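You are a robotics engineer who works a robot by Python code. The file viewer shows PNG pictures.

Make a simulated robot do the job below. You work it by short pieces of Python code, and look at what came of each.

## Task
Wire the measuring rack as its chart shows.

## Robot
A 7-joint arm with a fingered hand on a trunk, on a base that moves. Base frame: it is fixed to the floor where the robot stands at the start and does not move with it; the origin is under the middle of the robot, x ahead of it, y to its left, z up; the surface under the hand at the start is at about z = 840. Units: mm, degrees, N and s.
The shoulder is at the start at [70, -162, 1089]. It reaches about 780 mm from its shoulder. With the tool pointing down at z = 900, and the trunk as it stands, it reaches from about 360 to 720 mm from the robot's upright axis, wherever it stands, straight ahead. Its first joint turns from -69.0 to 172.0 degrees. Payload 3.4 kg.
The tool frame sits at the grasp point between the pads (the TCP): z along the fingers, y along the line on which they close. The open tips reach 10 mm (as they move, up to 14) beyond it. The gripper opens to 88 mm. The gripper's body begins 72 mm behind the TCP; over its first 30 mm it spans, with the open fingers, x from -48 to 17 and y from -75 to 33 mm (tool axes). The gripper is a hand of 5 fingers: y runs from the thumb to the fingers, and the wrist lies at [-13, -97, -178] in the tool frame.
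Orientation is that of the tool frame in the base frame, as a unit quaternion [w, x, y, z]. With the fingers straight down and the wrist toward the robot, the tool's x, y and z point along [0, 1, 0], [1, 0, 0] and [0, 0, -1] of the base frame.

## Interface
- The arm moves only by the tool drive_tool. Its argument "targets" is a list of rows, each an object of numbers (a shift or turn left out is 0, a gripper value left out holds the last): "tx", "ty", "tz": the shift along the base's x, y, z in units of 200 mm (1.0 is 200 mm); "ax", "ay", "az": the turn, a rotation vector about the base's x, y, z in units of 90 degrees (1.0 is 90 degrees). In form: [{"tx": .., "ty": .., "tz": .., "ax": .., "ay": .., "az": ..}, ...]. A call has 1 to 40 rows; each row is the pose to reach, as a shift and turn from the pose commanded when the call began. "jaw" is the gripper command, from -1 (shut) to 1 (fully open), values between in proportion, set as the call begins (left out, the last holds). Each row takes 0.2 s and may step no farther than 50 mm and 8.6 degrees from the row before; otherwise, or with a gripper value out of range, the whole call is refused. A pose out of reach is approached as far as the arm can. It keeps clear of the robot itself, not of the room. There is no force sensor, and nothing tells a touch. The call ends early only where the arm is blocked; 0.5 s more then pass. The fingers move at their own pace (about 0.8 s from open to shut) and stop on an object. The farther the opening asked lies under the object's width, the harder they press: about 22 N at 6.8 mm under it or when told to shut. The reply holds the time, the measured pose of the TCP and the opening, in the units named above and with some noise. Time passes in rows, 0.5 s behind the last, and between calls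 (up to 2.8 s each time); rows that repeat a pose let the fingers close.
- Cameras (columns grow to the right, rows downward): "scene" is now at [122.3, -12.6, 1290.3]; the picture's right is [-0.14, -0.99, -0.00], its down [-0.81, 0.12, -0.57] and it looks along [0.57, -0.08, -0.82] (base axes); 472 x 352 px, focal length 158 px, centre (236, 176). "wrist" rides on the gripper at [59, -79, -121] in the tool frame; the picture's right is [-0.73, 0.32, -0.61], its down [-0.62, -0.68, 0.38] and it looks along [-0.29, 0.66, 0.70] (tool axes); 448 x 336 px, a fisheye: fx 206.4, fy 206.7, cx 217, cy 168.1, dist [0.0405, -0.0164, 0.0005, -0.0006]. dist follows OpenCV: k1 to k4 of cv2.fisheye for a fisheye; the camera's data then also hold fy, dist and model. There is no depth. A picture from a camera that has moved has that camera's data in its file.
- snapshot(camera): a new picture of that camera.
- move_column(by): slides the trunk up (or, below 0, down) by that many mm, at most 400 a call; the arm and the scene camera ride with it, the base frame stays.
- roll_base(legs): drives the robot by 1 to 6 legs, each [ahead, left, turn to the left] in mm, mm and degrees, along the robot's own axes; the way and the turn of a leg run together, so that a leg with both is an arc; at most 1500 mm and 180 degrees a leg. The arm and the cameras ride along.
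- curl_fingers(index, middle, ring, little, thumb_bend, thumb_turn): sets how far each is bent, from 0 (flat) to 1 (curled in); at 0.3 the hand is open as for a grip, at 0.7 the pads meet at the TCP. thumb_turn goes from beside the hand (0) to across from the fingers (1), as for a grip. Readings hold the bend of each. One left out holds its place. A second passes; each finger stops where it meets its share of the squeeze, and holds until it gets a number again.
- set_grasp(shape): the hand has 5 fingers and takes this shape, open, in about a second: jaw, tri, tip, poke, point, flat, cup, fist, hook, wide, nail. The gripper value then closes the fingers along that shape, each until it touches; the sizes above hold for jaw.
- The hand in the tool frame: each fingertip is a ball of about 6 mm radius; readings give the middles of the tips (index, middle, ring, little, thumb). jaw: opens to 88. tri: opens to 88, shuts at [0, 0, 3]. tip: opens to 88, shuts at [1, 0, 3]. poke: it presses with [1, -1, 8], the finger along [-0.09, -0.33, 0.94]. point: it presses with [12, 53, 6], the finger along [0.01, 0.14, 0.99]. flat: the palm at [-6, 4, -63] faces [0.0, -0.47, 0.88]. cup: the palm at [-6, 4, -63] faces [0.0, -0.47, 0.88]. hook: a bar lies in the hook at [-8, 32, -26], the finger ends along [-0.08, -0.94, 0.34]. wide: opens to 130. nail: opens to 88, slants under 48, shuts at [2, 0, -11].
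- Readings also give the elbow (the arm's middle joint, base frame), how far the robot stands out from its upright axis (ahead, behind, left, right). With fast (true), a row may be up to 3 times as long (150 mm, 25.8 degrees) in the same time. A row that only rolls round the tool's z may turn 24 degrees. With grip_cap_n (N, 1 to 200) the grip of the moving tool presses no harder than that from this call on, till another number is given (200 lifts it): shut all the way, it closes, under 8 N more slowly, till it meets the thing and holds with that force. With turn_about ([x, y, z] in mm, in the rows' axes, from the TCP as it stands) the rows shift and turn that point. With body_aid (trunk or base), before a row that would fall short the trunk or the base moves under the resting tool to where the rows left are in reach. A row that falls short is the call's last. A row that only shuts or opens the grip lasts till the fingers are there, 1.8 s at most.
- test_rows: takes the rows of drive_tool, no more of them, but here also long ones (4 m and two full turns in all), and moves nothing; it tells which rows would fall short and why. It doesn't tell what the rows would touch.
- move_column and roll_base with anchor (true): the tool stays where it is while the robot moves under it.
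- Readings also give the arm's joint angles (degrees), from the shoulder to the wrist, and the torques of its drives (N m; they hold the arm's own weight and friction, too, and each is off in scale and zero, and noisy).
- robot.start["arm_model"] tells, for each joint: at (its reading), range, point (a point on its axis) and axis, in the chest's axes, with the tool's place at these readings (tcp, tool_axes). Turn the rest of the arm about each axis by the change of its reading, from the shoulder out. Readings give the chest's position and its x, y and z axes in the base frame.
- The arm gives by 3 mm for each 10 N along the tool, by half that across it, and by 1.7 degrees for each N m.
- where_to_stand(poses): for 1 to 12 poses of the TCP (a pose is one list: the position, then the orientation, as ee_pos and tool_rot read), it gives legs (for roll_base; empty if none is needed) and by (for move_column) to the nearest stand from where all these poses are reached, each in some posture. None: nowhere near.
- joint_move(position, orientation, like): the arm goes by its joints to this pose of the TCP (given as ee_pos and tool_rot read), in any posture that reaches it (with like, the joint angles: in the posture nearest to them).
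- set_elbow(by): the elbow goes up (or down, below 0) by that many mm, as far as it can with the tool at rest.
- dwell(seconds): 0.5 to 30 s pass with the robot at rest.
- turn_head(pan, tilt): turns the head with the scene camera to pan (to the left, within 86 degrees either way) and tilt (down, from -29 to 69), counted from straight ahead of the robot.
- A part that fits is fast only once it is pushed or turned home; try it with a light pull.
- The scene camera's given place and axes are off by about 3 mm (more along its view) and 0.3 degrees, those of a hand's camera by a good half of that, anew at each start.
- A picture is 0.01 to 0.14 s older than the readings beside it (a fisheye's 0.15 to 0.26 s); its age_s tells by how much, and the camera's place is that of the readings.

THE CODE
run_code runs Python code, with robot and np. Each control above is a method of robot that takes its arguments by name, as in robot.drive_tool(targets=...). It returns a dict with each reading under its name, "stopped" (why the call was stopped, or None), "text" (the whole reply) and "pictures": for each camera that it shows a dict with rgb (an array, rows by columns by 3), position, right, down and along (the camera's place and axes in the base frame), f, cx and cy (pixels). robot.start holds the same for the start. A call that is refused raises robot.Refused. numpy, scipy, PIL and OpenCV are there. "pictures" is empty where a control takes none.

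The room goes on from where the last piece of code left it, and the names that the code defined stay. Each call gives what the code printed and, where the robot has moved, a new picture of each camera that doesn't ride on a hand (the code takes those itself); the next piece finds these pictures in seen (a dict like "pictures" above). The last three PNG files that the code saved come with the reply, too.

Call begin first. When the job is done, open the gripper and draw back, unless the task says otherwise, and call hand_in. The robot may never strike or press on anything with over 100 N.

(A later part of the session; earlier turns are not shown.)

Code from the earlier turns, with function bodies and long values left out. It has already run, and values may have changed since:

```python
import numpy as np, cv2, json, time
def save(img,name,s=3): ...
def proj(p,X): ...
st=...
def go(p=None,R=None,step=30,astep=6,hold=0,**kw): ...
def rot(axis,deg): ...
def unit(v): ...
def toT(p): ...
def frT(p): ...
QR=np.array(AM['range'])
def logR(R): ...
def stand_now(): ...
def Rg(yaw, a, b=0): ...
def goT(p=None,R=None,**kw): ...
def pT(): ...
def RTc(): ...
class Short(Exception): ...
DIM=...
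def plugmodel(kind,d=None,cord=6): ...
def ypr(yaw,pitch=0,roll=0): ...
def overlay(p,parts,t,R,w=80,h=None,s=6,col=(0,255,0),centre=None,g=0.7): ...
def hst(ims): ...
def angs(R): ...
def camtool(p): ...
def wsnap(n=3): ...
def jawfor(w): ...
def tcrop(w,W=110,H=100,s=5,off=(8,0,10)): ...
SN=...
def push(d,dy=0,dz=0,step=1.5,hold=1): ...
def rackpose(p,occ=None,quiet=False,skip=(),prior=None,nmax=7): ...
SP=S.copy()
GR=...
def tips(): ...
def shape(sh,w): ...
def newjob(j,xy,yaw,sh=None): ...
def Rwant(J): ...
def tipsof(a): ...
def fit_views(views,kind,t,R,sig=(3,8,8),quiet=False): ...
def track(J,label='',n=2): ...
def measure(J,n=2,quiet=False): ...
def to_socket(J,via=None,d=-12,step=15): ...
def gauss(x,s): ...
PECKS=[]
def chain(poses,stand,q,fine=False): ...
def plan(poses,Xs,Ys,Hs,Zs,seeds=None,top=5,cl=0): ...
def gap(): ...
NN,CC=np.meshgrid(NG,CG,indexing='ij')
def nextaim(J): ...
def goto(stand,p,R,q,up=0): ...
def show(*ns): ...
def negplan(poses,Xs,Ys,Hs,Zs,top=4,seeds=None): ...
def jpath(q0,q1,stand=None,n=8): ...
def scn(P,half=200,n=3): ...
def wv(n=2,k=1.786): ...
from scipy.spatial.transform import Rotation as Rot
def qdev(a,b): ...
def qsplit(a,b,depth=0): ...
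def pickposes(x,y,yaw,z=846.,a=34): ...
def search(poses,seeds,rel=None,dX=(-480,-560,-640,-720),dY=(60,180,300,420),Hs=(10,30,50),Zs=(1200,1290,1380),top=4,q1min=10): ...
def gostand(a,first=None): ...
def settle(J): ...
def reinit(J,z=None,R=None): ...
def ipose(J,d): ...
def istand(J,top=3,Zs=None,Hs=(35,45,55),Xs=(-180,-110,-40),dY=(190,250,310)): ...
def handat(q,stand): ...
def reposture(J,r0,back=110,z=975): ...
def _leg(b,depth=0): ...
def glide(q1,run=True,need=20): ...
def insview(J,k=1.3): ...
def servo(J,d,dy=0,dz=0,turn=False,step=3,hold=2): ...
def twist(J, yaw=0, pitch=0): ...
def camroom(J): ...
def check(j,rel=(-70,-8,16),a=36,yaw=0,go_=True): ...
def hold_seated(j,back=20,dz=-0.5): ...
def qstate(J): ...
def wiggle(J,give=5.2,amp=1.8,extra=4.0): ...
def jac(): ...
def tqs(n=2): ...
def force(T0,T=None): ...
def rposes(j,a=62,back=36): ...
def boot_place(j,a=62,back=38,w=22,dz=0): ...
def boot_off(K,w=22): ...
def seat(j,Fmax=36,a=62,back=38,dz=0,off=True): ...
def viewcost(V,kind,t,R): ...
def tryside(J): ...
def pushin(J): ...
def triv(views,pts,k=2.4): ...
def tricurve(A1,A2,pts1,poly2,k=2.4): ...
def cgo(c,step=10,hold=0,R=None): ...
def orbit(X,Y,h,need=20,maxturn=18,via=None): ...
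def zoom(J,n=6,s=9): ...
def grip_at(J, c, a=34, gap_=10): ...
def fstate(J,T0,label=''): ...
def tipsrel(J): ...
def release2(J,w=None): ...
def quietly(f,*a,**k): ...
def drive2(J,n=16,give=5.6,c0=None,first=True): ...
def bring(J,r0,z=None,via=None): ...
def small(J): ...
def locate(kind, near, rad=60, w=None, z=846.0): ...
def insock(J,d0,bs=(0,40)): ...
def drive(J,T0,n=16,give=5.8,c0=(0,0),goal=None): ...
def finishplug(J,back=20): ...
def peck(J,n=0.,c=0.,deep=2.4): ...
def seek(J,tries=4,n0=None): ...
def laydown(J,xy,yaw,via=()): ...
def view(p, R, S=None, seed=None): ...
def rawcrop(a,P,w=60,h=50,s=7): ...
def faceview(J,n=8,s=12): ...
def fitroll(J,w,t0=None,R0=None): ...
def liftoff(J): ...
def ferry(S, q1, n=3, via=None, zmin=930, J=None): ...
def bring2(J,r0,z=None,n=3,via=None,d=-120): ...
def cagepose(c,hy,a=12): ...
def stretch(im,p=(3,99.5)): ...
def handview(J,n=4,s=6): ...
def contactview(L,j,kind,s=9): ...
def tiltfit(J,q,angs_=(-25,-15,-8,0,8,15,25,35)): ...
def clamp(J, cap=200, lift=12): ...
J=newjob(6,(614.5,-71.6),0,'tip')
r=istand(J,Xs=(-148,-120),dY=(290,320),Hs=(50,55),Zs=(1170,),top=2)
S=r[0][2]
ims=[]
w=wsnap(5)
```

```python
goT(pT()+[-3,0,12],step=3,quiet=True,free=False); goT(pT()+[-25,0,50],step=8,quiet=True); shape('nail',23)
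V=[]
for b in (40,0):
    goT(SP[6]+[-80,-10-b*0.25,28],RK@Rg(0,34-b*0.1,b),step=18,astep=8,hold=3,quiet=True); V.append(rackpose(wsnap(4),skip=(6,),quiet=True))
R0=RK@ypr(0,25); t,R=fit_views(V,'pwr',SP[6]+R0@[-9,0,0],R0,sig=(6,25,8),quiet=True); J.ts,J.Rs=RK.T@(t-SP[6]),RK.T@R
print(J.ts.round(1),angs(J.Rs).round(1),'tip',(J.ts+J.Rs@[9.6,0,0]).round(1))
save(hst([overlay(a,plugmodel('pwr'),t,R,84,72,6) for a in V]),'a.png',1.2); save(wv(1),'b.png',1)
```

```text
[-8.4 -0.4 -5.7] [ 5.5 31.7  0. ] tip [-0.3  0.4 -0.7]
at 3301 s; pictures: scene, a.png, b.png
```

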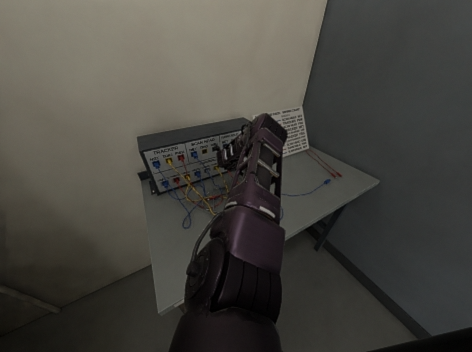

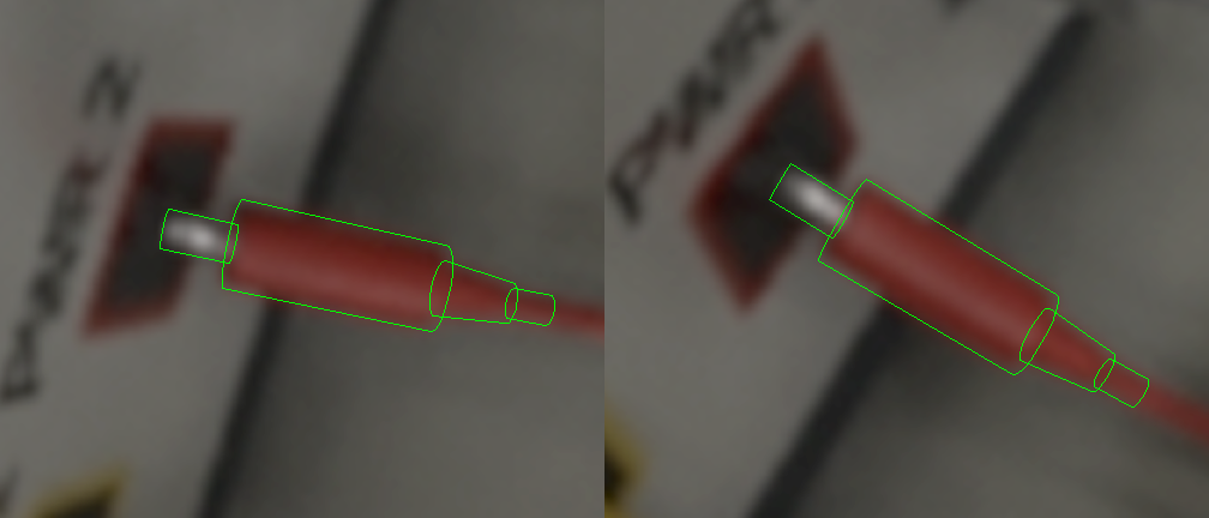

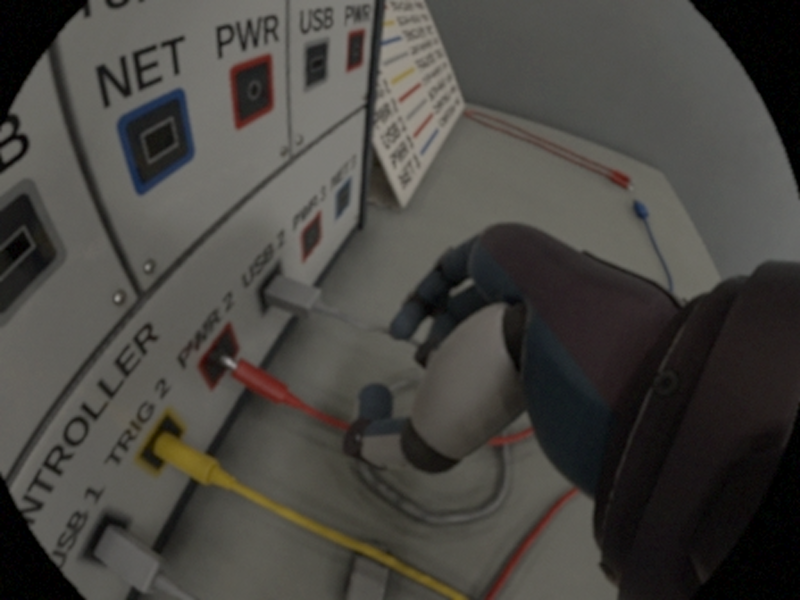

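```python
back=17; tipS=J.ts+J.Rs@[9.6,0,0]
Rh=RK@Rg(angs(J.Rs)[0],64); c=SP[6]+RK@(J.ts-back*J.Rs[:,0]); ph=c-Rh@GR['nail']['P']
dR=RK@J.Rs.T@RK.T; T=SP[6]+RK@tipS
def swing(u): 
    D=Rot.from_rotvec(logR(dR)*u).as_matrix(); return T+D@(ph-T),D@Rh
P=[(ph+[-45,0,60],Rh),(ph,Rh),swing(.5),swing(1),(swing(1)[0]+[14,0,0],swing(1)[1])]
r=plan(P,(-190,-150,-110),(440,480,520),(50,56,62),(1100,1140,1180),[[25,112,-77,85,-150,52,20]],top=5,cl=-30)
```

```text
5.9 -4 (-190, 440, 56, 1100) [  17  112  -75   84 -157   48   30] [  12   96  -67   62 -158   42   24] [  10   98  -56   59 -130   44  -13] [  17   89  -36   43 -125   61  -52] [  38   82  -40   31 -137   62  -62]
5.0 -4 (-190, 440, 62, 1100) [  24  114  -90   83 -159   44   37] [  18   99  -87   60 -156   37   36] [  10  102  -74   57 -122   34   -6] [  9  97 -58  41 -99  48 -49] [  15   89  -43   28 -112   54  -60]
1.8 -4 (-150, 440, 56, 1100) [  21  116  -81   96 -162   53   37] [  15  102  -76   77 -162   48   36] [   7  106  -65   75 -135   43    5] [   0  106  -51   65 -107   50  -31] [  -4  103  -44   58 -106   51  -36]
1.3 -4 (-190, 440, 50, 1100) [  11  107  -59   85 -157   52   22] [  12   89  -49   62 -163   48   10] [  19   89  -43   59 -143   54  -24] [  44   80  -46   43 -141   68  -56] [  61   75  -61   31 -139   64  -61]
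0.9 -4 (-150, 440, 50, 1100) [  14  113  -67   96 -160   57   30] [   8   98  -57   77 -163   53   25] [   3  101  -47   75 -138   52   -4] [  -5   97  -26   65 -122   63  -36] [   4   88  -16   58 -135   70  -46]
at 3301 s; pictures: none, as the robot has not moved
```

```python
r=plan(P,(-230,-200,-170,-140),(360,400,440,480),(56,62,68,74),(1060,1100,1140),[[24,114,-90,83,-159,44,37]],top=6,cl=-30); print(QR)
```

```text
16.1 -4 (-200, 360, 62, 1060) [   9  118  -68   90 -147   52   29] [   1  104  -58   70 -148   48   24] [  -7  107  -49   65 -119   46   -7] [-18 104 -28  49 -99  58 -42] [-37 103 -10  39 -96  57 -48]
15.0 -4 (-200, 360, 68, 1060) [  16  121  -82   88 -148   47   34] [   9  106  -78   69 -146   42   32] [   0  110  -69   64 -113   37   -4] [ -3 106 -56  48 -88  51 -44] [ -9 101 -43  37 -91  54 -51]
13.1 -4 (-170, 360, 62, 1060) [  13  122  -72   98 -150   55   33] [   4  108  -65   81 -151   52   32] [  -4  113  -57   77 -123   45    4] [-10 113 -47  65 -95  51 -31] [-15 110 -41  58 -93  52 -36]
12.5 -4 (-170, 360, 56, 1060) [   4  119  -57   99 -149   59   29] [  -8  106  -44   81 -152   56   26] [ -15  112  -38   77 -124   51    1] [-25 114 -27  65 -98  56 -30] [-32 113 -20  58 -95  55 -35]
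12.5 -4 (-170, 360, 68, 1060) [  19  124  -85   97 -151   51   38] [  13  110  -83   80 -151   47   39] [   3  115  -74   76 -120   38    8] [ -2 114 -66  63 -87  45 -33] [ -4 111 -62  57 -85  46 -38]
11.8 -4 (-200, 360, 68, 1100) [  13  115  -83   86 -151   48   40] [   7  100  -77   64 -149   42   36] [   1  104  -68   60 -118   38   -1] [  0 100 -55  45 -95  51 -41] [   0   93  -39   34 -105   56  -50]
[[ -66.  170.]
 [ -23.  147.]
 [-147.  147.]
 [   2.  144.]
 [-164.  164.]
 [ -81.   81.]
 [-172.  172.]]
at 3301 s; pictures: none, as the robot has not moved
```

```python
goT(pT()+[-30,0,30],step=15,quiet=True)
r=plan(P,(-200,),(360,),(65,),(1060,),[[24,114,-90,83,-159,44,37]],top=1,cl=-30)
goto(r[0][2],*P[0],r[0][3][0])
goT(ph+[-22,0,26],Rh,step=10,hold=3,quiet=True); V.append(rackpose(wsnap(4),skip=(6,),quiet=True))
t,R=fit_views(V,'pwr',SP[6]+RK@J.ts,RK@J.Rs,sig=(6,25,8),quiet=True); ts,Rs=RK.T@(t-SP[6]),RK.T@R
print(ts.round(1),angs(Rs).round(1),'tip',(ts+Rs@[9.6,0,0]).round(1),V[-1]['off'].round(1),len(V[-1]['ob']),st.q.round())
save(hst([overlay(a,plugmodel('pwr'),t,R,84,72,5) for a in V]),'a.png',1.1); save(wv(1),'b.png',1)
```

```text
16.4 -4 (-200, 360, 65, 1060) [  13  120  -75   89 -147   49   31] [   5  105  -69   70 -147   45   28] [  -3  109  -59   64 -116   42   -6] [ -9 105 -43  48 -94  54 -43] [-21 100 -24  38 -97  57 -50]
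stand [-195.  360.   65. 1061.] tcp [585. 177. 948.] q [  15.  121.  -75.   90. -146.   50.   29.]
[-8.5 -0.4 -5. ] [ 5.5 32.8  0. ] tip [-0.4  0.3  0.2] [ 0.  -0.7  0.3] 7 [  15.  113.  -77.   82. -149.   49.   30.]
at 3311 s; pictures: scene, a.png, b.png
```

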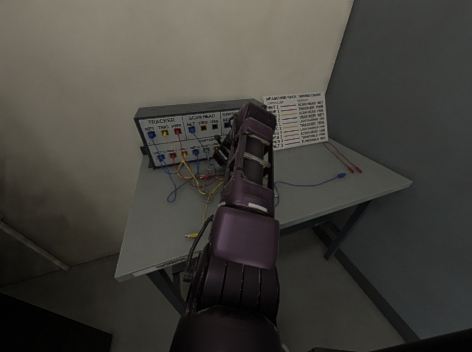

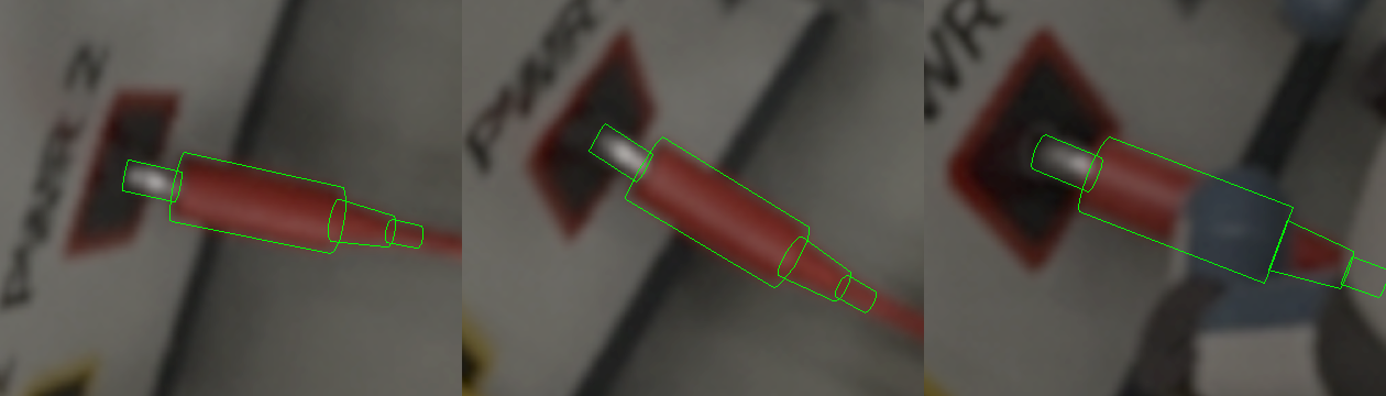

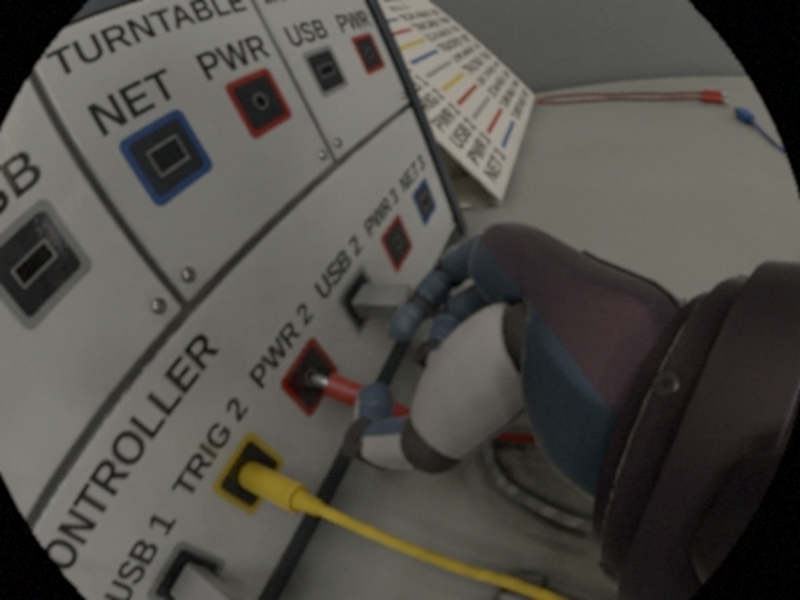

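```python
J.ts,J.Rs=ts,Rs; J.sh='nail'; back=17
Rh=RK@Rg(angs(J.Rs)[0],65); c=SP[6]+RK@(J.ts-back*J.Rs[:,0]); ph=c-Rh@GR['nail']['P']; up=RK@J.Rs[:,2]
o=V[-1]['off']; goT(ph-o+up*13-RK@J.Rs[:,0]*3,Rh,step=6,hold=2,quiet=True,free=False)
o=rackpose(wsnap(3),quiet=True,skip=(6,))['off']; goT(ph-o+up*2,step=3,hold=2,quiet=True,free=False)
o=rackpose(wsnap(3),quiet=True,skip=(6,))['off']; goT(ph-o,step=2,hold=2,quiet=True,free=False)
A=rackpose(wsnap(3),quiet=True,skip=(6,)); tt,Rt=camtool(A); i0=overlay(A,plugmodel('pwr'),t,R,84,72,5)
print('tips in plug',(R.T@(tt+Rt@tipsof(A).mean(0)-t)).round(1),A['off'].round(1))
save(i0,'a.png',1.2)
```

```text
tips in plug [-18.4  -3.2   1.1] [-0.2  2.3  0.6]
at 3316 s; pictures: scene, a.png
```

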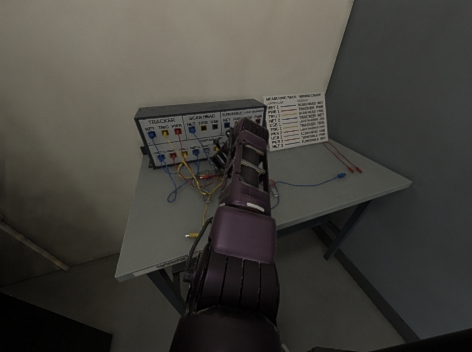

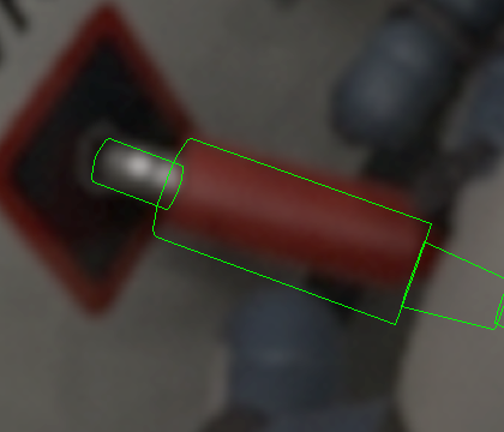

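```python
goT(pT()-up*0.9,step=1,hold=1,quiet=True,free=False)
go(hold=4,jaw=-1,grip_cap_n=5,quiet=True,free=False); w=wsnap(4); A=rackpose(w,quiet=True,skip=(6,)); tt,Rt=camtool(A); print(tips())
c=tt+Rt@tipsof(w).mean(0); T=SP[6]+RK@(J.ts+J.Rs@[9.6,0,0]); ax=unit(T-c); print('pinch->tip',np.linalg.norm(T-c).round(1),(RK.T@(c-SP[6])).round(1))
R1=Rot.from_rotvec(np.cross(R[:,0],ax)).as_matrix()@R; t1=T-9.6*ax; print(angs(RK.T@R1).round(1))
save(hst([overlay(A,plugmodel('pwr'),t,R,84,72,5),overlay(A,plugmodel('pwr'),t1,R1,84,72,5)]),'a.png',1.2)
```

```text
ix [2.9, 5.3, -10.4] th [0.9, -13.4, -11.2] d 18.8 w 5.4
pinch->tip 27.5 [-23.   -2.6 -15.3]
[ 7.4 34.4 -1. ]
at 3318 s; pictures: scene, a.png
```

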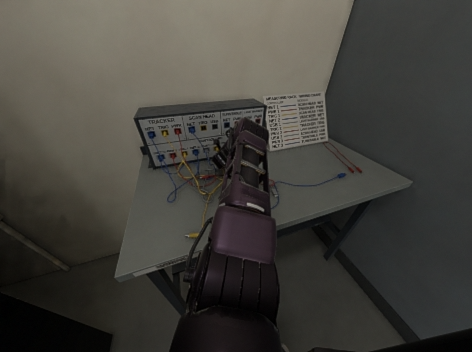

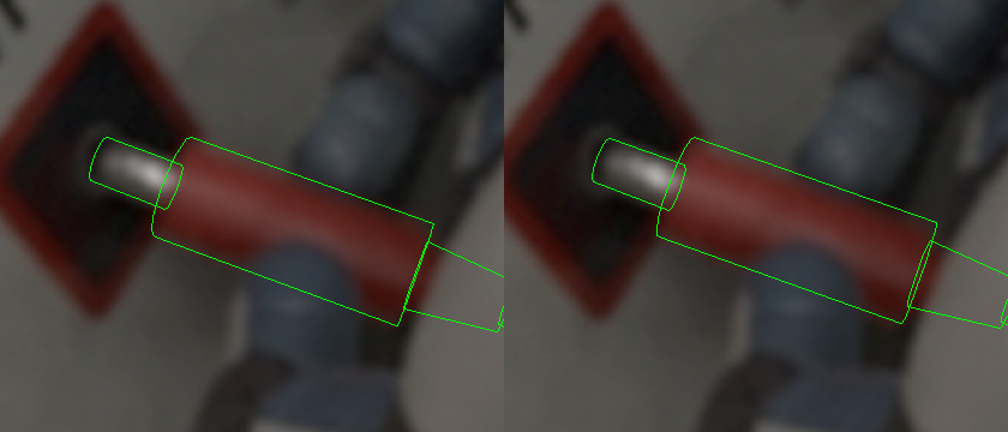

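```python
Rm=Rot.from_rotvec(logR(R1@R.T)/2).as_matrix()@R; tm=T-9.6*Rm[:,0]
J.th0,J.Rh0=Rt.T@(tm-tt),Rt.T@Rm; J.th,J.Rh=J.th0,J.Rh0; J.w0=w; cc=J.Rh0.T@(tipsof(w).mean(0)-J.th0); J.back=-cc[0]; J.c0=cc; J.x2=None; J.log=[]; J.post=None; J.a=A; J.off=A['off']
tl=J.th0+J.Rh0@[9.6,0,0]; Rs0=Rt.copy(); Rw=Rwant(J); lg=logR(Rw@Rs0.T); ims=[]
for u in (0.17,0.34,0.5,0.67,0.84,1.0):
    tt,Rt=camtool(J.a); Rn=Rot.from_rotvec(lg*u).as_matrix()@Rs0; goal=SP[6]+RK@np.array([-0.1+1.0*u,0.1,0.0])
    Rc=Rn@Rt.T@RTc(); pn=pT()+RTc()@tl+(goal-(tt+Rt@tl))-Rc@tl
    goT(pn,Rc,step=1.5,astep=2,hold=1,quiet=True,free=False); measure(J,n=2); ims.append(contactview(J.log[-1],6,'pwr',s=6))
print(tips(),st.q.round(),J.a['position'].round()); save(hst(ims),'a.png',1); save(handview(J,n=2,s=5),'b.png',1)
```

```text
tip [ 1.  -0.3 -0. ] ang [ 5. 28. -0.] trk [-0.1 -0.2 -0.5] dp [-0.  -0.2 -0.6 -0.3 -1.2] off [-1.8 -0.8 -0.4] n 6
  tip [ 0.3 -0.6 -2. ] ang [ 3. 21.  1.] trk [-0.6 -0.4  1. ] dp [-0.5 -0.1 -0.8 -1.1 -0.4] off [ 0.1 -0.3  0.2] n 6
  tip [ 0.4 -0.5 -1. ] ang [ 2. 17.  1.] trk [-0.5 -0.5  0.5] dp [-0.4 -0.  -0.9 -0.8 -0.7] off [-0.9 -1.   0.2] n 5
  tip [ 0.6 -0.8 -1.6] ang [ 0. 12.  3.] trk [-0.3 -0.5  2.9] dp [-0.2 -0.6 -1.8 -1.9  0.8] off [-2.6 -1.  -0.3] n 4
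  tip [ 0.3 -1.4 -2.4] ang [0. 4. 0.] trk [-0.8 -0.8  0.8] dp [-0.7 -0.5 -2.1 -0.8 -0.2] off [-1.4 -0.8 -0.2] n 6
  tip [ 0.7 -1.6 -2.3] ang [-4.  2.  4.] trk [-1.6 -1.2  5.9] dp [-1.4 -0.3 -2.5 -3.6  2.4] off [-0.4 -1.  -0.6] n 5
ix [2.7, 7.0, -9.6] th [2.0, -12.8, -10.6] d 19.8 w 4.5 [  11.  102.  -49.   49. -105.   62.  -45.] [ 606.  249. 1024.]
at 3325 s; pictures: scene, a.png, b.png
```

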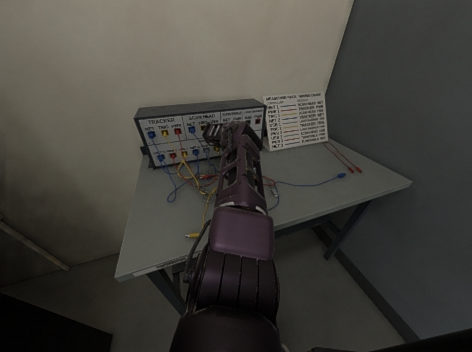

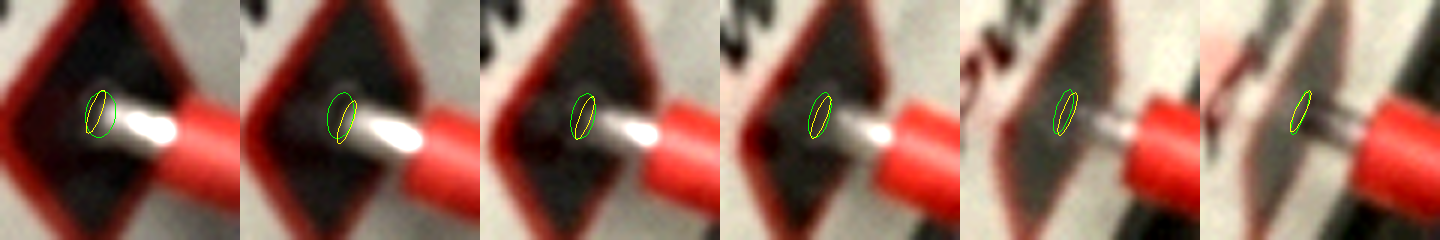

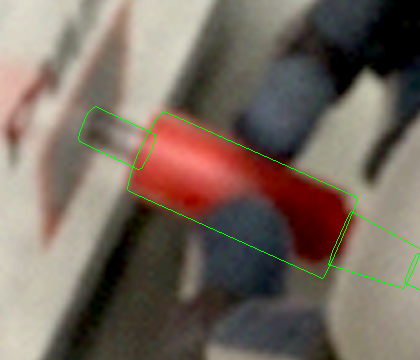

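```python
print(tipsrel(J).round(1),SP[6].round(1),J.a['position'].round(1),J.a['off'].round(1),toT(st.mp-st.p).round(1)); show('neutral'); show('push'); show('state')
```

```text
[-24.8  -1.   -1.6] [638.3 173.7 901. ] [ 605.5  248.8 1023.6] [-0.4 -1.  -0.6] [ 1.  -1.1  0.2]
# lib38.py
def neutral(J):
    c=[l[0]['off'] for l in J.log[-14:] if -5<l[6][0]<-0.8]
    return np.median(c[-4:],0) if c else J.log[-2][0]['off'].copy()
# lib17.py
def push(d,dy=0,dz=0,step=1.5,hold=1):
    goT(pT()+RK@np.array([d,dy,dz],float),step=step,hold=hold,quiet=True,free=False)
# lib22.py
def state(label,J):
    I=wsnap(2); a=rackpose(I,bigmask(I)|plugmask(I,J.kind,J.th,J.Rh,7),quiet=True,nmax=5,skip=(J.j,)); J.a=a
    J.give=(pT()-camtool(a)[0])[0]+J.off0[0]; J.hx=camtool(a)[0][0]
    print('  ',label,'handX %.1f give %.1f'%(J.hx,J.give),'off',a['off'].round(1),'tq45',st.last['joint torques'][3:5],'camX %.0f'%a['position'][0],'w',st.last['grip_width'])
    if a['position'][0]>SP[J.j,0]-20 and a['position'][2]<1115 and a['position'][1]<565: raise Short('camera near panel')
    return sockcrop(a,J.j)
at 3325 s; pictures: none, as the robot has not moved
```

```python
J.off0=np.array([0.,-0.8,0.]); ims=[]
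def nudge(J,cap,fw,c0=(0,0.5)):
    c=tipsrel(J); e=np.clip(-(c[1:]-c0)*0.8,-1.5,1.5)
    if J.a['position'][0]+fw>SP[J.j,0]-20 and J.a['position'][2]<1115: raise Short('camera near')
    go(frT(pT()+RK@np.r_[fw,e]),None,step=1.0,hold=1,jaw=-1,grip_cap_n=cap,quiet=True,free=False); measure(J,n=2,quiet=True)
    print(cap,'depth %.1f give %.1f'%(J.rel[0],J.off0[0]-J.a['off'][0]),'tips',tipsrel(J).round(1),'dp',J.dp.round(1),'d %.1f'%gap()); return contactview(J.log[-1],J.j,J.kind,s=5)
for cap,fw in ((7,0.3),(9,0.8),(11,0.9),(13,1.0)): ims.append(nudge(J,cap,fw))
save(hst(ims+[handview(J,n=1,s=4)]),'a.png',1.2)
```

```text
7 depth 0.9 give 1.2 tips [-24.6   0.6   1.1] dp [-0.9  0.4 -1.4 -3.9  0.7] d 19.2
9 depth 1.6 give 1.0 tips [-24.3  -0.5   1. ] dp [-1.3  0.2 -1.9 -2.4  2.2] d 18.5
11 depth 1.1 give 1.2 tips [-24.    0.4   0.6] dp [-2.2  0.8 -3.1 -4.8  6.2] d 19.1
13 depth 1.9 give 1.1 tips [-22.9  -0.4   0.6] dp [-2.6  0.8 -2.9 -3.5  5. ] d 19.1
at 3329 s; pictures: scene, a.png
```

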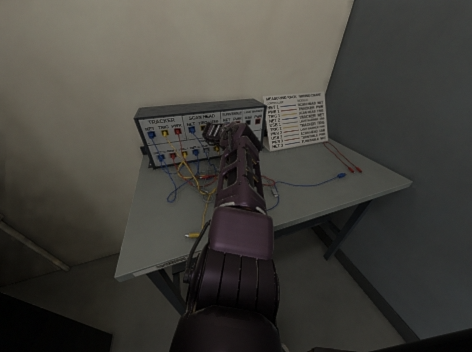

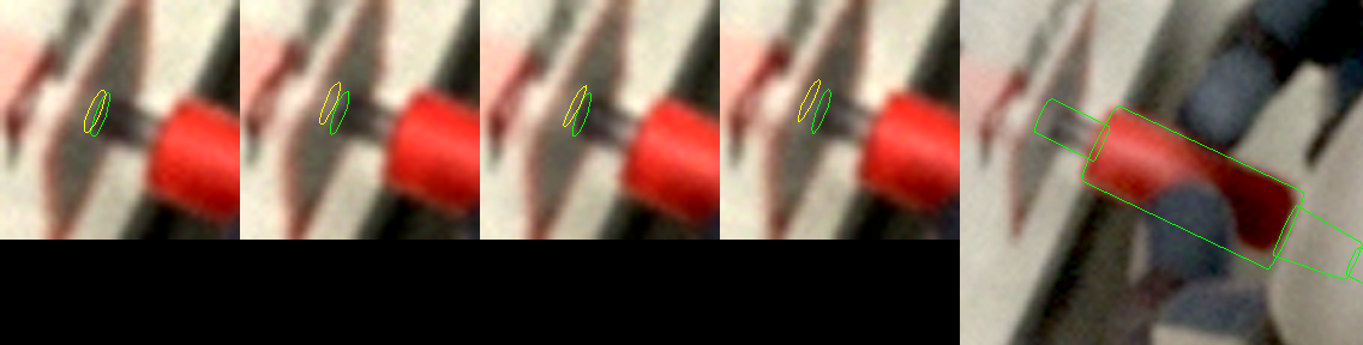

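```python
def plugat(J):
    tt,Rt=camtool(J.a); return RK.T@(tt+Rt@(J.th+J.Rh@[-J.back,0,0])-SP[J.j])
def nudge(J,cap,fw,c0=(0,0)):
    c=plugat(J); e=np.clip(-(c[1:]-c0)*0.7,-1.5,1.5)
    if J.a['position'][0]+fw>SP[J.j,0]-20 and J.a['position'][2]<1115: raise Short('camera near')
    go(frT(pT()+RK@np.r_[fw,e]),None,step=1.0,hold=1,jaw=-1,grip_cap_n=cap,quiet=True,free=False); measure(J,n=2,quiet=True)
    print(cap,'depth %.1f give %.1f'%(J.rel[0],J.off0[0]-J.a['off'][0]),'tips',tipsrel(J).round(1),'plug',plugat(J)[1:].round(1),'dp',J.dp.round(1),'d %.1f'%gap()); return contactview(J.log[-1],J.j,J.kind,s=5)
print(plugat(J).round(1)); ims=[]
for cap,fw in ((14,0.0),(16,0.5),(19,0.9),(200,1.2)): ims.append(nudge(J,cap,fw))
save(hst(ims+[handview(J,n=1,s=4)]),'a.png',1.2)
```

```text
[-25.4   1.   -2.2]
14 depth 2.3 give 1.1 tips [-22.3  -0.7   1.4] plug [ 0.7 -1.6] dp [-2.4  0.6 -3.  -3.8  2.3] d 18.6
16 depth 2.5 give 1.6 tips [-22.2  -1.3   2.5] plug [ 0.  -0.3] dp [-2.4  0.5 -2.7 -1.9  0.6] d 18.6
19 depth 2.6 give 2.1 tips [-22.4  -1.3   2.3] plug [-0.1  0.6] dp [-2.6  0.6 -2.4  0.2  0.9] d 19.1
200 depth 3.0 give 2.8 tips [-21.9  -0.8   2.5] plug [0.4 0.8] dp [-2.6  0.6 -2.4 -0.5  1.5] d 19.1
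at 3332 s; pictures: scene, a.png
```

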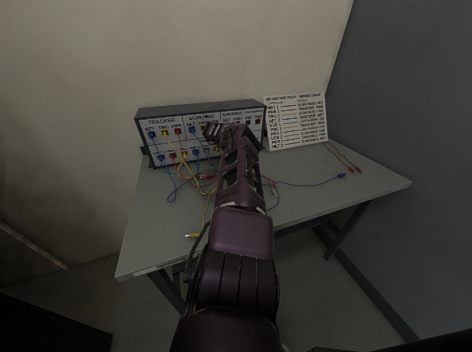

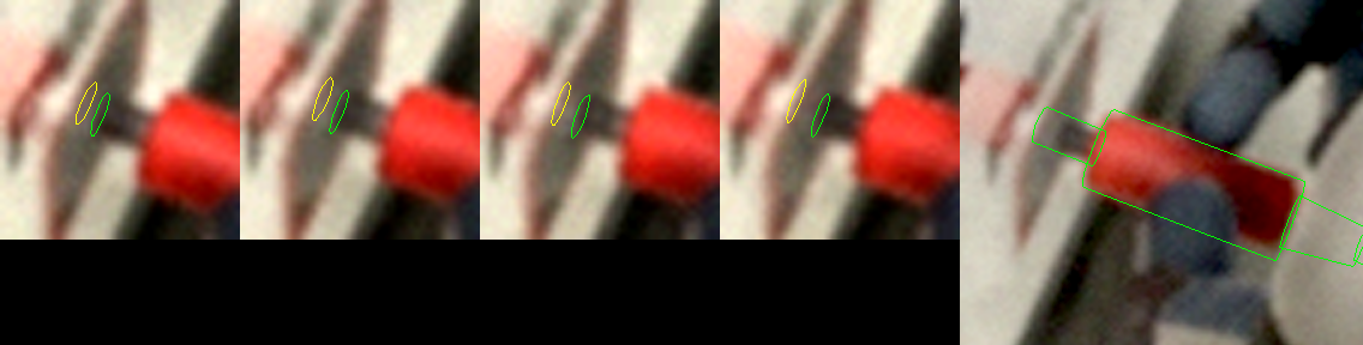

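```python
ims=[]
for k in range(2): ims.append(nudge(J,200,1.4))
print(J.a['position'].round())
Rn=rot(RTc()[:,1],1e-9)@RTc(); a_now=np.degrees(np.arctan2((RK.T@RTc())[2,0],(RK.T@RTc())[0,0])); print('a',a_now)
save(hst(ims+[handview(J,n=1,s=4)]),'a.png',1.2)
```

```text
200 depth 3.9 give 3.2 tips [-20.9  -1.1   2.2] plug [0.  0.6] dp [-2.8  0.5 -2.3 -0.   1.1] d 19.1
200 depth 4.8 give 3.4 tips [-19.5  -1.4   2.7] plug [-0.3  0.5] dp [-3.1  0.4 -2.3  0.3  0.1] d 18.6
[ 611.  248. 1027.]
a 31.294324085812676
at 3333 s; pictures: scene, a.png
```

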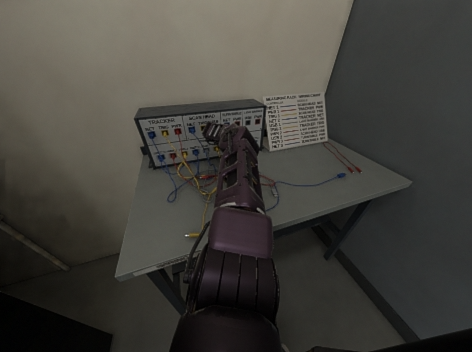

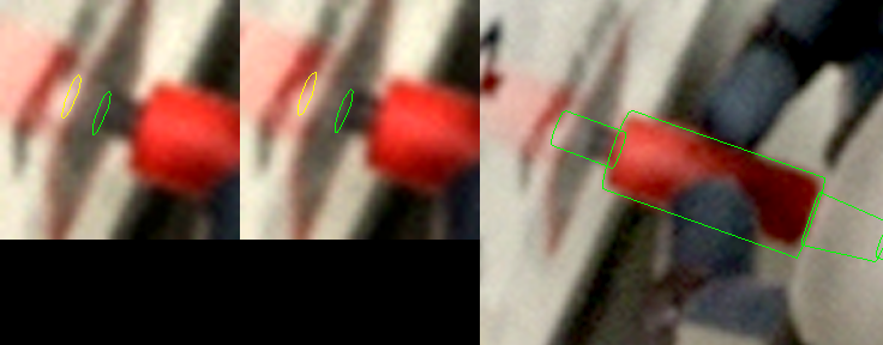

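```python
ims=[]
try:
    for k in range(7):
        g=J.off0[0]-J.a['off'][0]; ims.append(nudge(J,200,float(np.clip(6.0-g,0.3,1.6))))
        if J.rel[0]>9.3 and J.off0[0]-J.a['off'][0]>4.5: break
except Short as e: print(e)
save(hst(ims[-3:]+[handview(J,n=1,s=4)]),'a.png',1.2)
```

```text
200 depth 4.8 give 4.6 tips [-19.3  -1.5   2.3] plug [-0.3  0.2] dp [-3.3  0.3 -2.3  0.1  0.3] d 18.6
200 depth 5.1 give 3.7 tips [-17.8  -1.6   2. ] plug [-0.5  0.1] dp [-5.2  0.4 -2.2  1.3  2.2] d 18.9
200 depth 6.5 give 4.3 tips [-16.6  -1.2   1.8] plug [-0.1 -0. ] dp [-5.   0.4 -2.2  1.2  2.3] d 18.9
200 depth 12.0 give 3.5 tips [-14.2  -1.    1.9] plug [0.1 0.2] dp [-1.9  0.3 -2.1  0.7  2.7] d 18.9
camera near
at 3336 s; pictures: scene, a.png
```

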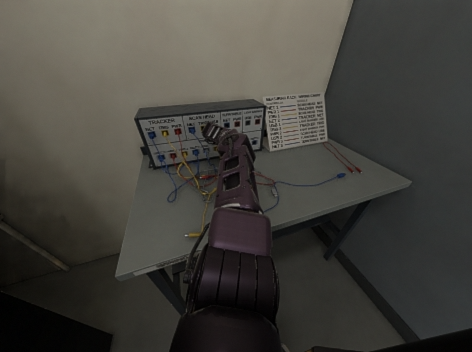

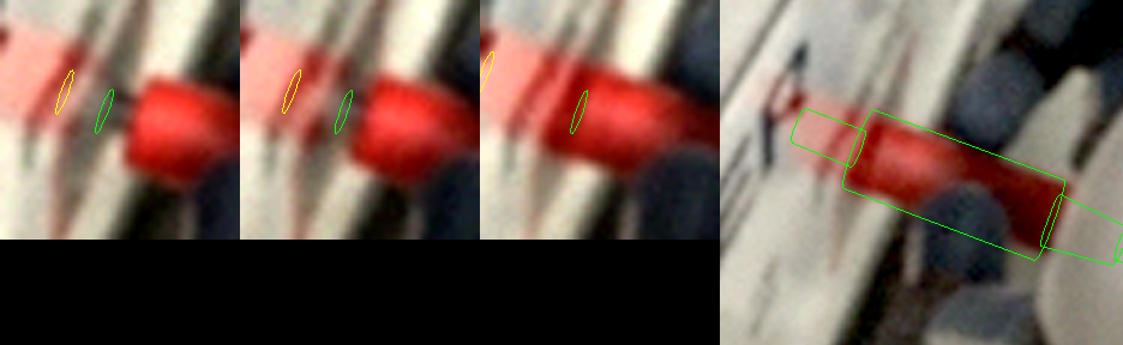

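```python
im=release2(J)
r=plan(rposes(6),(-230,-200),(400,440),(55,60,65),(1060,1100),[[25,112,-77,85,-150,52,20]],top=2,cl=-30); print(stand_now().round(),chain(rposes(6),stand_now(),st.q))
save(im,'a.png',1.2)
```

```text
PWR 2 depth,across,turn [ 0.9  -0.   -0.51] n 6 off [-0.6 -1.  -0. ]
27.5 55 (-230, 400, 65, 1060) [  12  119  -75   79 -136   45   21] [   4  103  -67   57 -134   41   14] [   0  100  -60   50 -131   39    8]
23.8 55 (-200, 400, 65, 1060) [  15  123  -79   89 -140   48   26] [   8  109  -74   70 -139   44   25] [   3  106  -70   64 -136   41   22]
[-194.  361.   65. 1062.] (np.float64(23.28355164656415), np.float64(54.97247712564422), [array([   9.,  124.,  -72.,   93., -138.,   53.,   29.]), array([   0.,  110.,  -66.,   76., -138.,   50.,   27.]), array([  -5.,  108.,  -61.,   70., -135.,   47.,   24.])])
at 3342 s; pictures: scene, a.png
```

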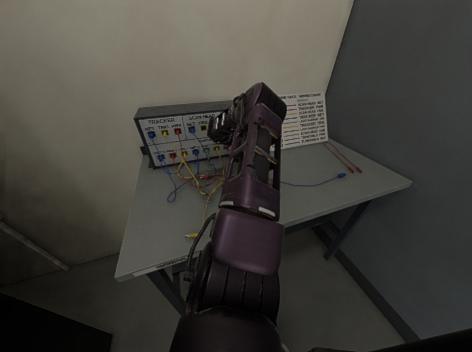

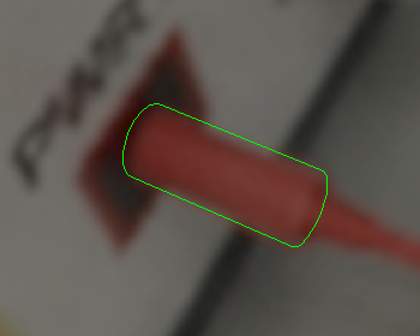

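```python
ims=[]
for j in (6,7):
    goT(*rposes(j)[0],step=15,astep=6,quiet=True); ims+=seat(j,Fmax=26)[-1:]
for j in (6,7): ims.append(check(j,(-72,-10,34)))
save(hst(ims),'a.png',1)
```

```text
ix [4.2, 1.1, -10.0] th [0.4, -11.7, -9.9] d 13.4 w 0.0
PWR 2 travel/force 0.3/10 5.4/-0 7.1/4 7.8/8 8.4/16 8.8/17 9.9/19 10.8/22 12.1/26 F [26. -7. -1.] ix [6.8, -10.8, -20.3] th [-3.1, -1.6, -18.2] d 13.7 w 0.0
ix [3.5, 6.0, -9.8] th [1.5, -9.4, -11.6] d 15.6 w 1.9
USB 2 travel/force 0.5/5 0.8/12 1.6/19 2.6/21 2.8/24 3.3/31 F [31. -3. -0.] ix [3.1, 6.4, -11.8] th [0.7, -10.0, -12.5] d 16.6 w 5.3
PWR 2 depth,across,turn [-0.8   0.2   0.47] n 7 off [ 0.2  0.1 -0.5]
USB 2 depth,across,turn [-1.71  0.71  0.39] n 6 off [-0.4 -0.8 -1.2]
at 3400 s; pictures: scene, a.png
```

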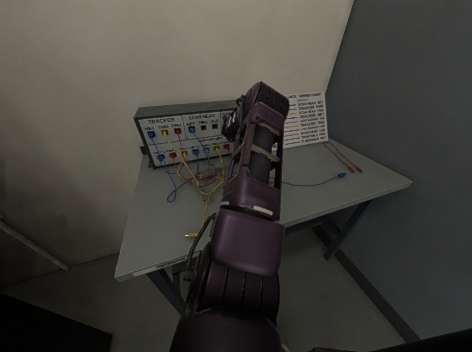

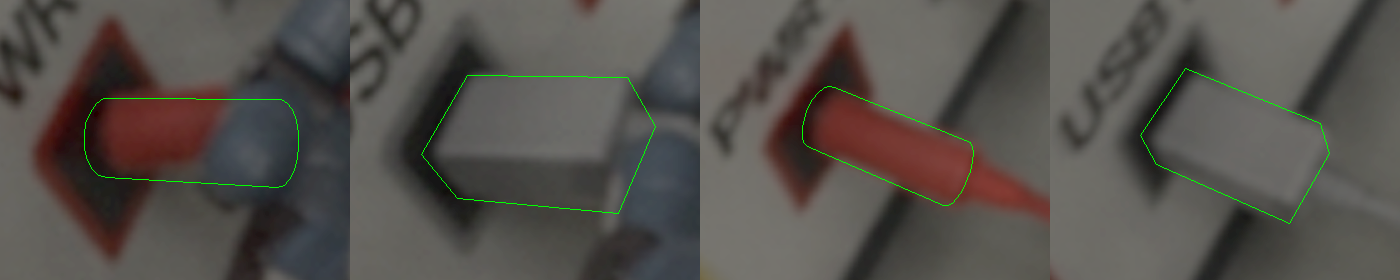

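```python
src='''
def unload(K,w,keep=1.0):
    g=RK.T@(K.off0-K.a['off']); push(-max(g[0]-keep,0),-0.6*g[1],-0.6*g[2],step=2); go(hold=3,jaw=jawfor(w),quiet=True,free=False)
    goT(pT()+[-6,0,15],step=6,quiet=True,free=False); goT(pT()+[-32,-8,14],step=12,quiet=True)
def boot_off(K,w=22): unload(K,w,1.5)
def home(j,back=20,a=36,give=6.5,d0=0.,n=8):
    # take a plug that is in its socket by the body and press it home
    K=newjob(j,(0,0),0,'nail'); grip_at(K,[d0-back,0,0.4],a=a); T0=tqs(1); qstate(K); x0=tipsrel(K); log=[]; last=-99
    for k in range(n):
        c=tipsrel(K); g=K.off0[0]-K.a['off'][0]; e=np.clip(-(c[1:]-x0[1:]*0.5)*0.6,-1.2,1.2)
        push(float(np.clip(give-g+0.4,0.2,2.5)),*e,step=1.0); im=qstate(K); c=tipsrel(K); g=K.off0[0]-K.a['off'][0]; log.append('%.1f/%.1f'%(c[0]-x0[0],g))
        if (g>give-0.8 and c[0]<last+0.5) or c[0]-x0[0]>6-d0: break
        last=c[0]
    print(SN[j],'travel/give',' '.join(log),'F',force(T0).round(),tips()); unload(K,DIM[K.kind][1]+10); return [im,check(j,(-72,-10,34))]
'''
open('lib78.py','w').write(src); exec(src)
ims=home(6,d0=-1.5)+home(7)
save(hst(ims),'a.png',1)
```

```text
ix [2.4, 5.5, -9.6] th [2.9, -14.7, -11.6] d 20.3 w 3.3 [-0.5 -0.4 -0.9]
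PWR 2 travel/give 1.2/1.8 1.5/3.5 3.6/3.6 5.2/3.6 8.1/4.0 F [20.  2.  2.] ix [3.3, 6.0, -8.4] th [0.4, -13.3, -12.0] d 19.8 w 3.2
PWR 2 depth,across,turn [ 1.14  0.14 -1.48] n 6 off [ 0.1 -0.  -0.5]
ix [3.2, 9.9, -9.8] th [2.0, -14.3, -11.3] d 24.3 w 10.6 [ 0.2 -0.4 -0.6]
USB 2 travel/give -0.1/2.7 1.3/3.3 3.3/4.0 4.9/4.9 6.8/4.2 F [16. -3. -5.] ix [2.9, 11.0, -9.5] th [-0.9, -13.9, -12.2] d 25.3 w 10.8
USB 2 depth,across,turn [-2.07  0.8  -0.95] n 6 off [ 0.  -0.8 -1.3]
at 3436 s; pictures: scene, a.png
```

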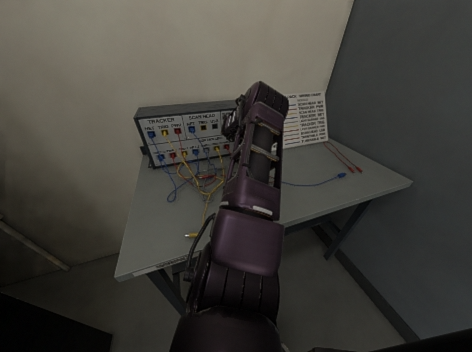

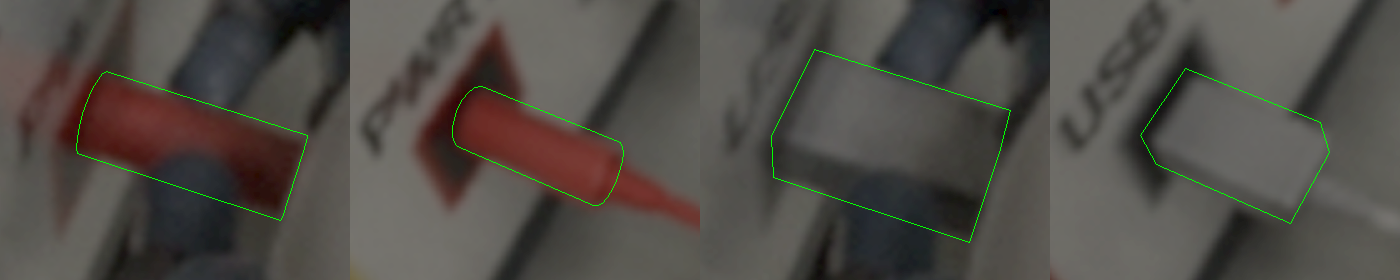

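```python
show('seated'); ims=[]
for rel,a in (((-72,-10,34),36),((-40,-5,40),34)):
    ims.append(check(7,rel,a=a)); ims[-1]=stretch(ims[-1])
save(hst(ims),'a.png',1.5)
```

```text
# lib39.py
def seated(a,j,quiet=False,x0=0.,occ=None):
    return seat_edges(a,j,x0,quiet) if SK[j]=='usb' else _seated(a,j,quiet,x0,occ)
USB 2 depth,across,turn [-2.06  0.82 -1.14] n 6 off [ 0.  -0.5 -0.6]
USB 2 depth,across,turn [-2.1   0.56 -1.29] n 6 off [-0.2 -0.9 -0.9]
at 3438 s; pictures: scene, a.png
```

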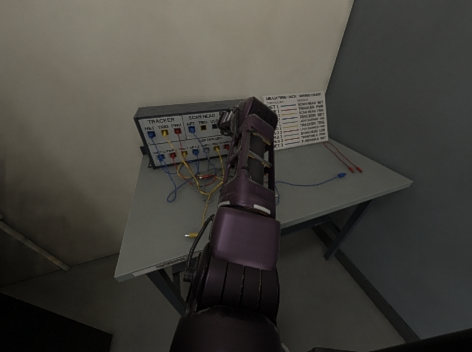

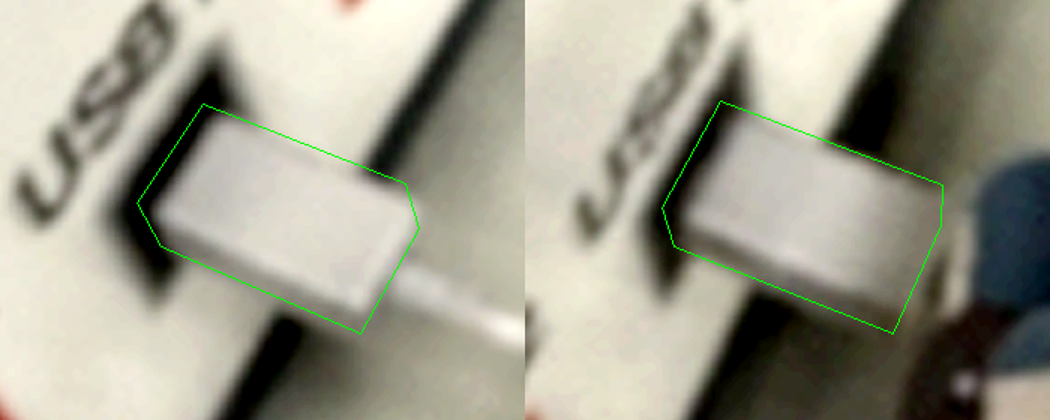

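```python
goT(*rposes(7)[0],step=15,astep=6,quiet=True); ims=seat(7,Fmax=32)
ims.append(check(7,(-72,-10,34))); check(7,(-40,-5,40),a=34)
save(hst(ims),'a.png',1)
```

```text
ix [4.4, -2.2, -12.0] th [1.0, -8.6, -14.2] d 7.6 w 0.0
USB 2 travel/force 2.8/4 3.5/6 5.7/5 5.7/14 6.6/16 15.5/-2 F [-2.  3.  3.] ix [4.6, -0.6, -12.0] th [-2.0, -6.1, -12.8] d 8.6 w 0.0
USB 2 depth,across,turn [ -3.02  -0.   -13.44] n 6 off [ 0.2 -0.4  0.4]
USB 2 depth,across,turn [ -2.38   0.93 -11.58] n 6 off [ 0.1 -0.6 -0.9]
at 3465 s; pictures: scene, a.png
```

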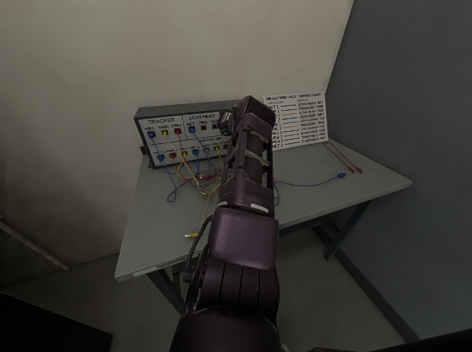

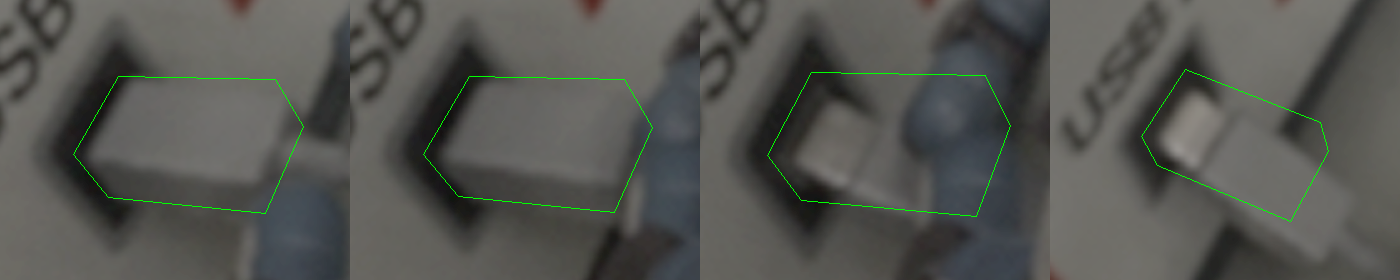

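```python
V=[]
for b in (35,0):
    goT(SP[7]+[-82,-10-b*0.25,28],RK@Rg(0,40-b*0.1,b),step=18,astep=8,hold=3,quiet=True); V.append(rackpose(wsnap(5),skip=(7,),quiet=True))
R0=RK@ypr(0,22); t,R=fit_views(V,'usb',SP[7]+R0@[-10,0,0],R0,sig=(6,25,8),quiet=True); ts,Rs=RK.T@(t-SP[7]),RK.T@R
print(ts.round(1),angs(Rs).round(1),'tip',(ts+Rs@[10.2,0,0]).round(1))
def sview(a,kind,t,R,s=6,W=84,H=72):
    a=dict(a); uv=proj(a,(t-10*R[:,0])[None])[0].astype(int); c=a['rgb'][max(uv[1]-36,0):uv[1]+36,max(uv[0]-42,0):uv[0]+42].astype(float); lo,hi=np.percentile(c,[1,99.5])
    a['rgb']=np.clip((a['rgb']-lo)/(hi-lo)*220,0,255).astype(a['rgb'].dtype); return overlay(a,plugmodel(kind),t,R,W,H,s)
save(hst([sview(a,'usb',t,R) for a in V]),'a.png',1.3); save(wv(1),'b.png',1)
```

```text
[-7.8  0.6 -8.2] [-0.2  7.1 -0.1] tip [ 2.3  0.6 -7. ]
at 3469 s; pictures: scene, a.png, b.png
```

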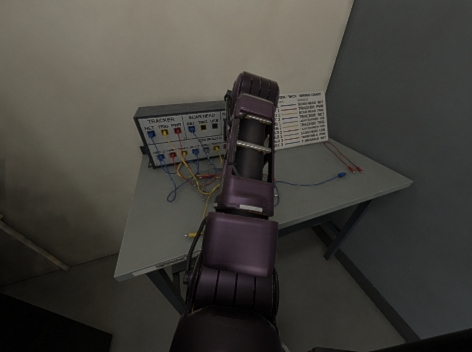

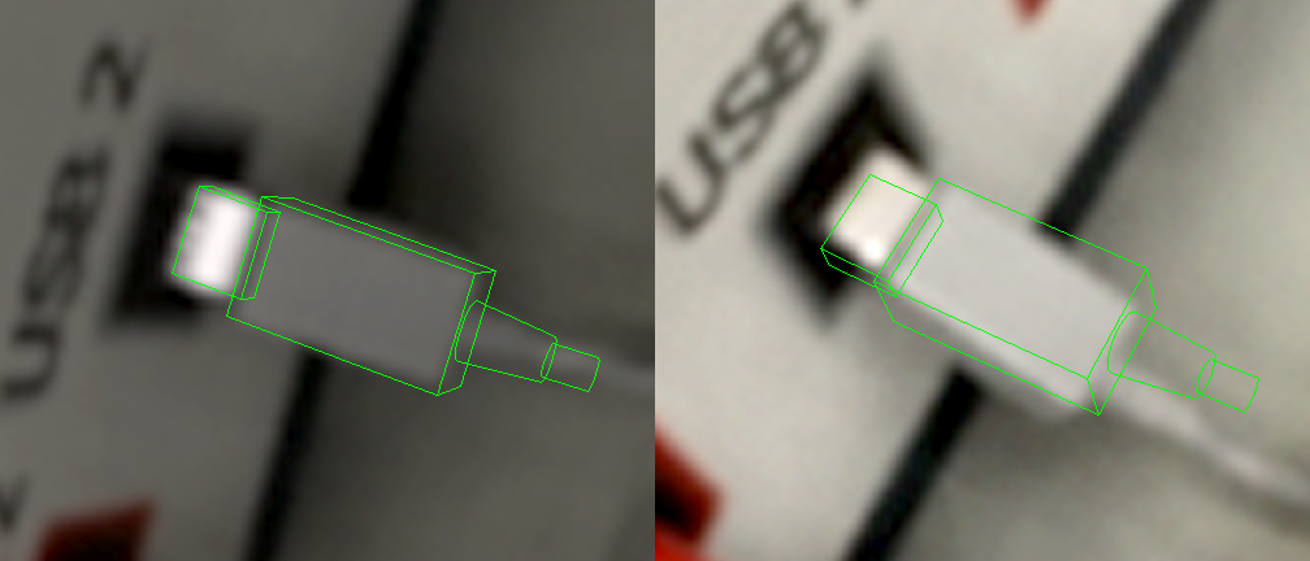

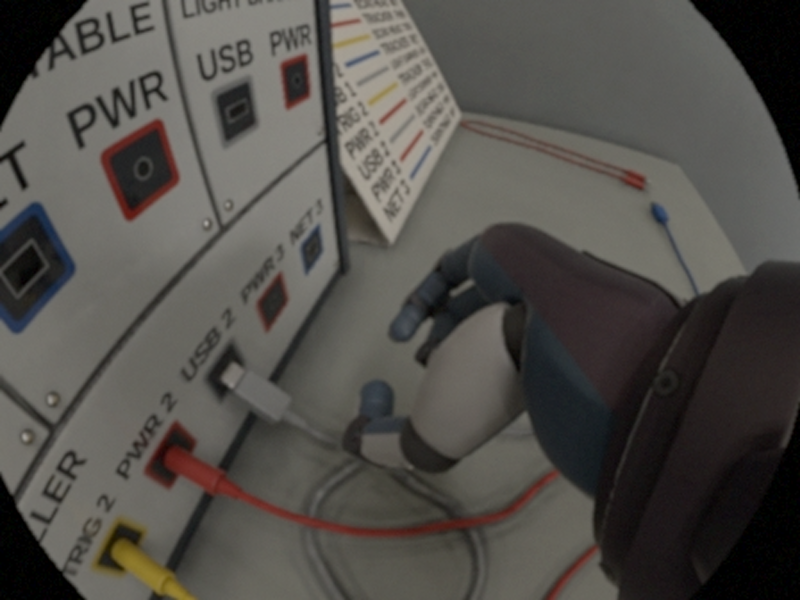

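```python
res=[]
for pit in (22,28,34):
    R0=RK@ypr(0,pit); t0=SP[7]+RK@[0.5,0.5,0]+R0@[-10.2,0,0]; res.append((t0,R0))
save(np.vstack([hst([sview(V[k],'usb',*r_,s=5) for r_ in res]) for k in (0,1)]),'a.png',1.1); show('edgefit')
```

```text
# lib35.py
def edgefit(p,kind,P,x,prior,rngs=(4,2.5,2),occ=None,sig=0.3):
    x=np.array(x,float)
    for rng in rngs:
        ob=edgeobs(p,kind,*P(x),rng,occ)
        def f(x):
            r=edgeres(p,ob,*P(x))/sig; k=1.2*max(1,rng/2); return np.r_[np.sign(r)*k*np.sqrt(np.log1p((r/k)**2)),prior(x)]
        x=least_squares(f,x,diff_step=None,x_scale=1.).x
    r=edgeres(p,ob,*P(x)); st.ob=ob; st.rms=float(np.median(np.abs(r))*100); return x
at 3469 s; pictures: a.png
```

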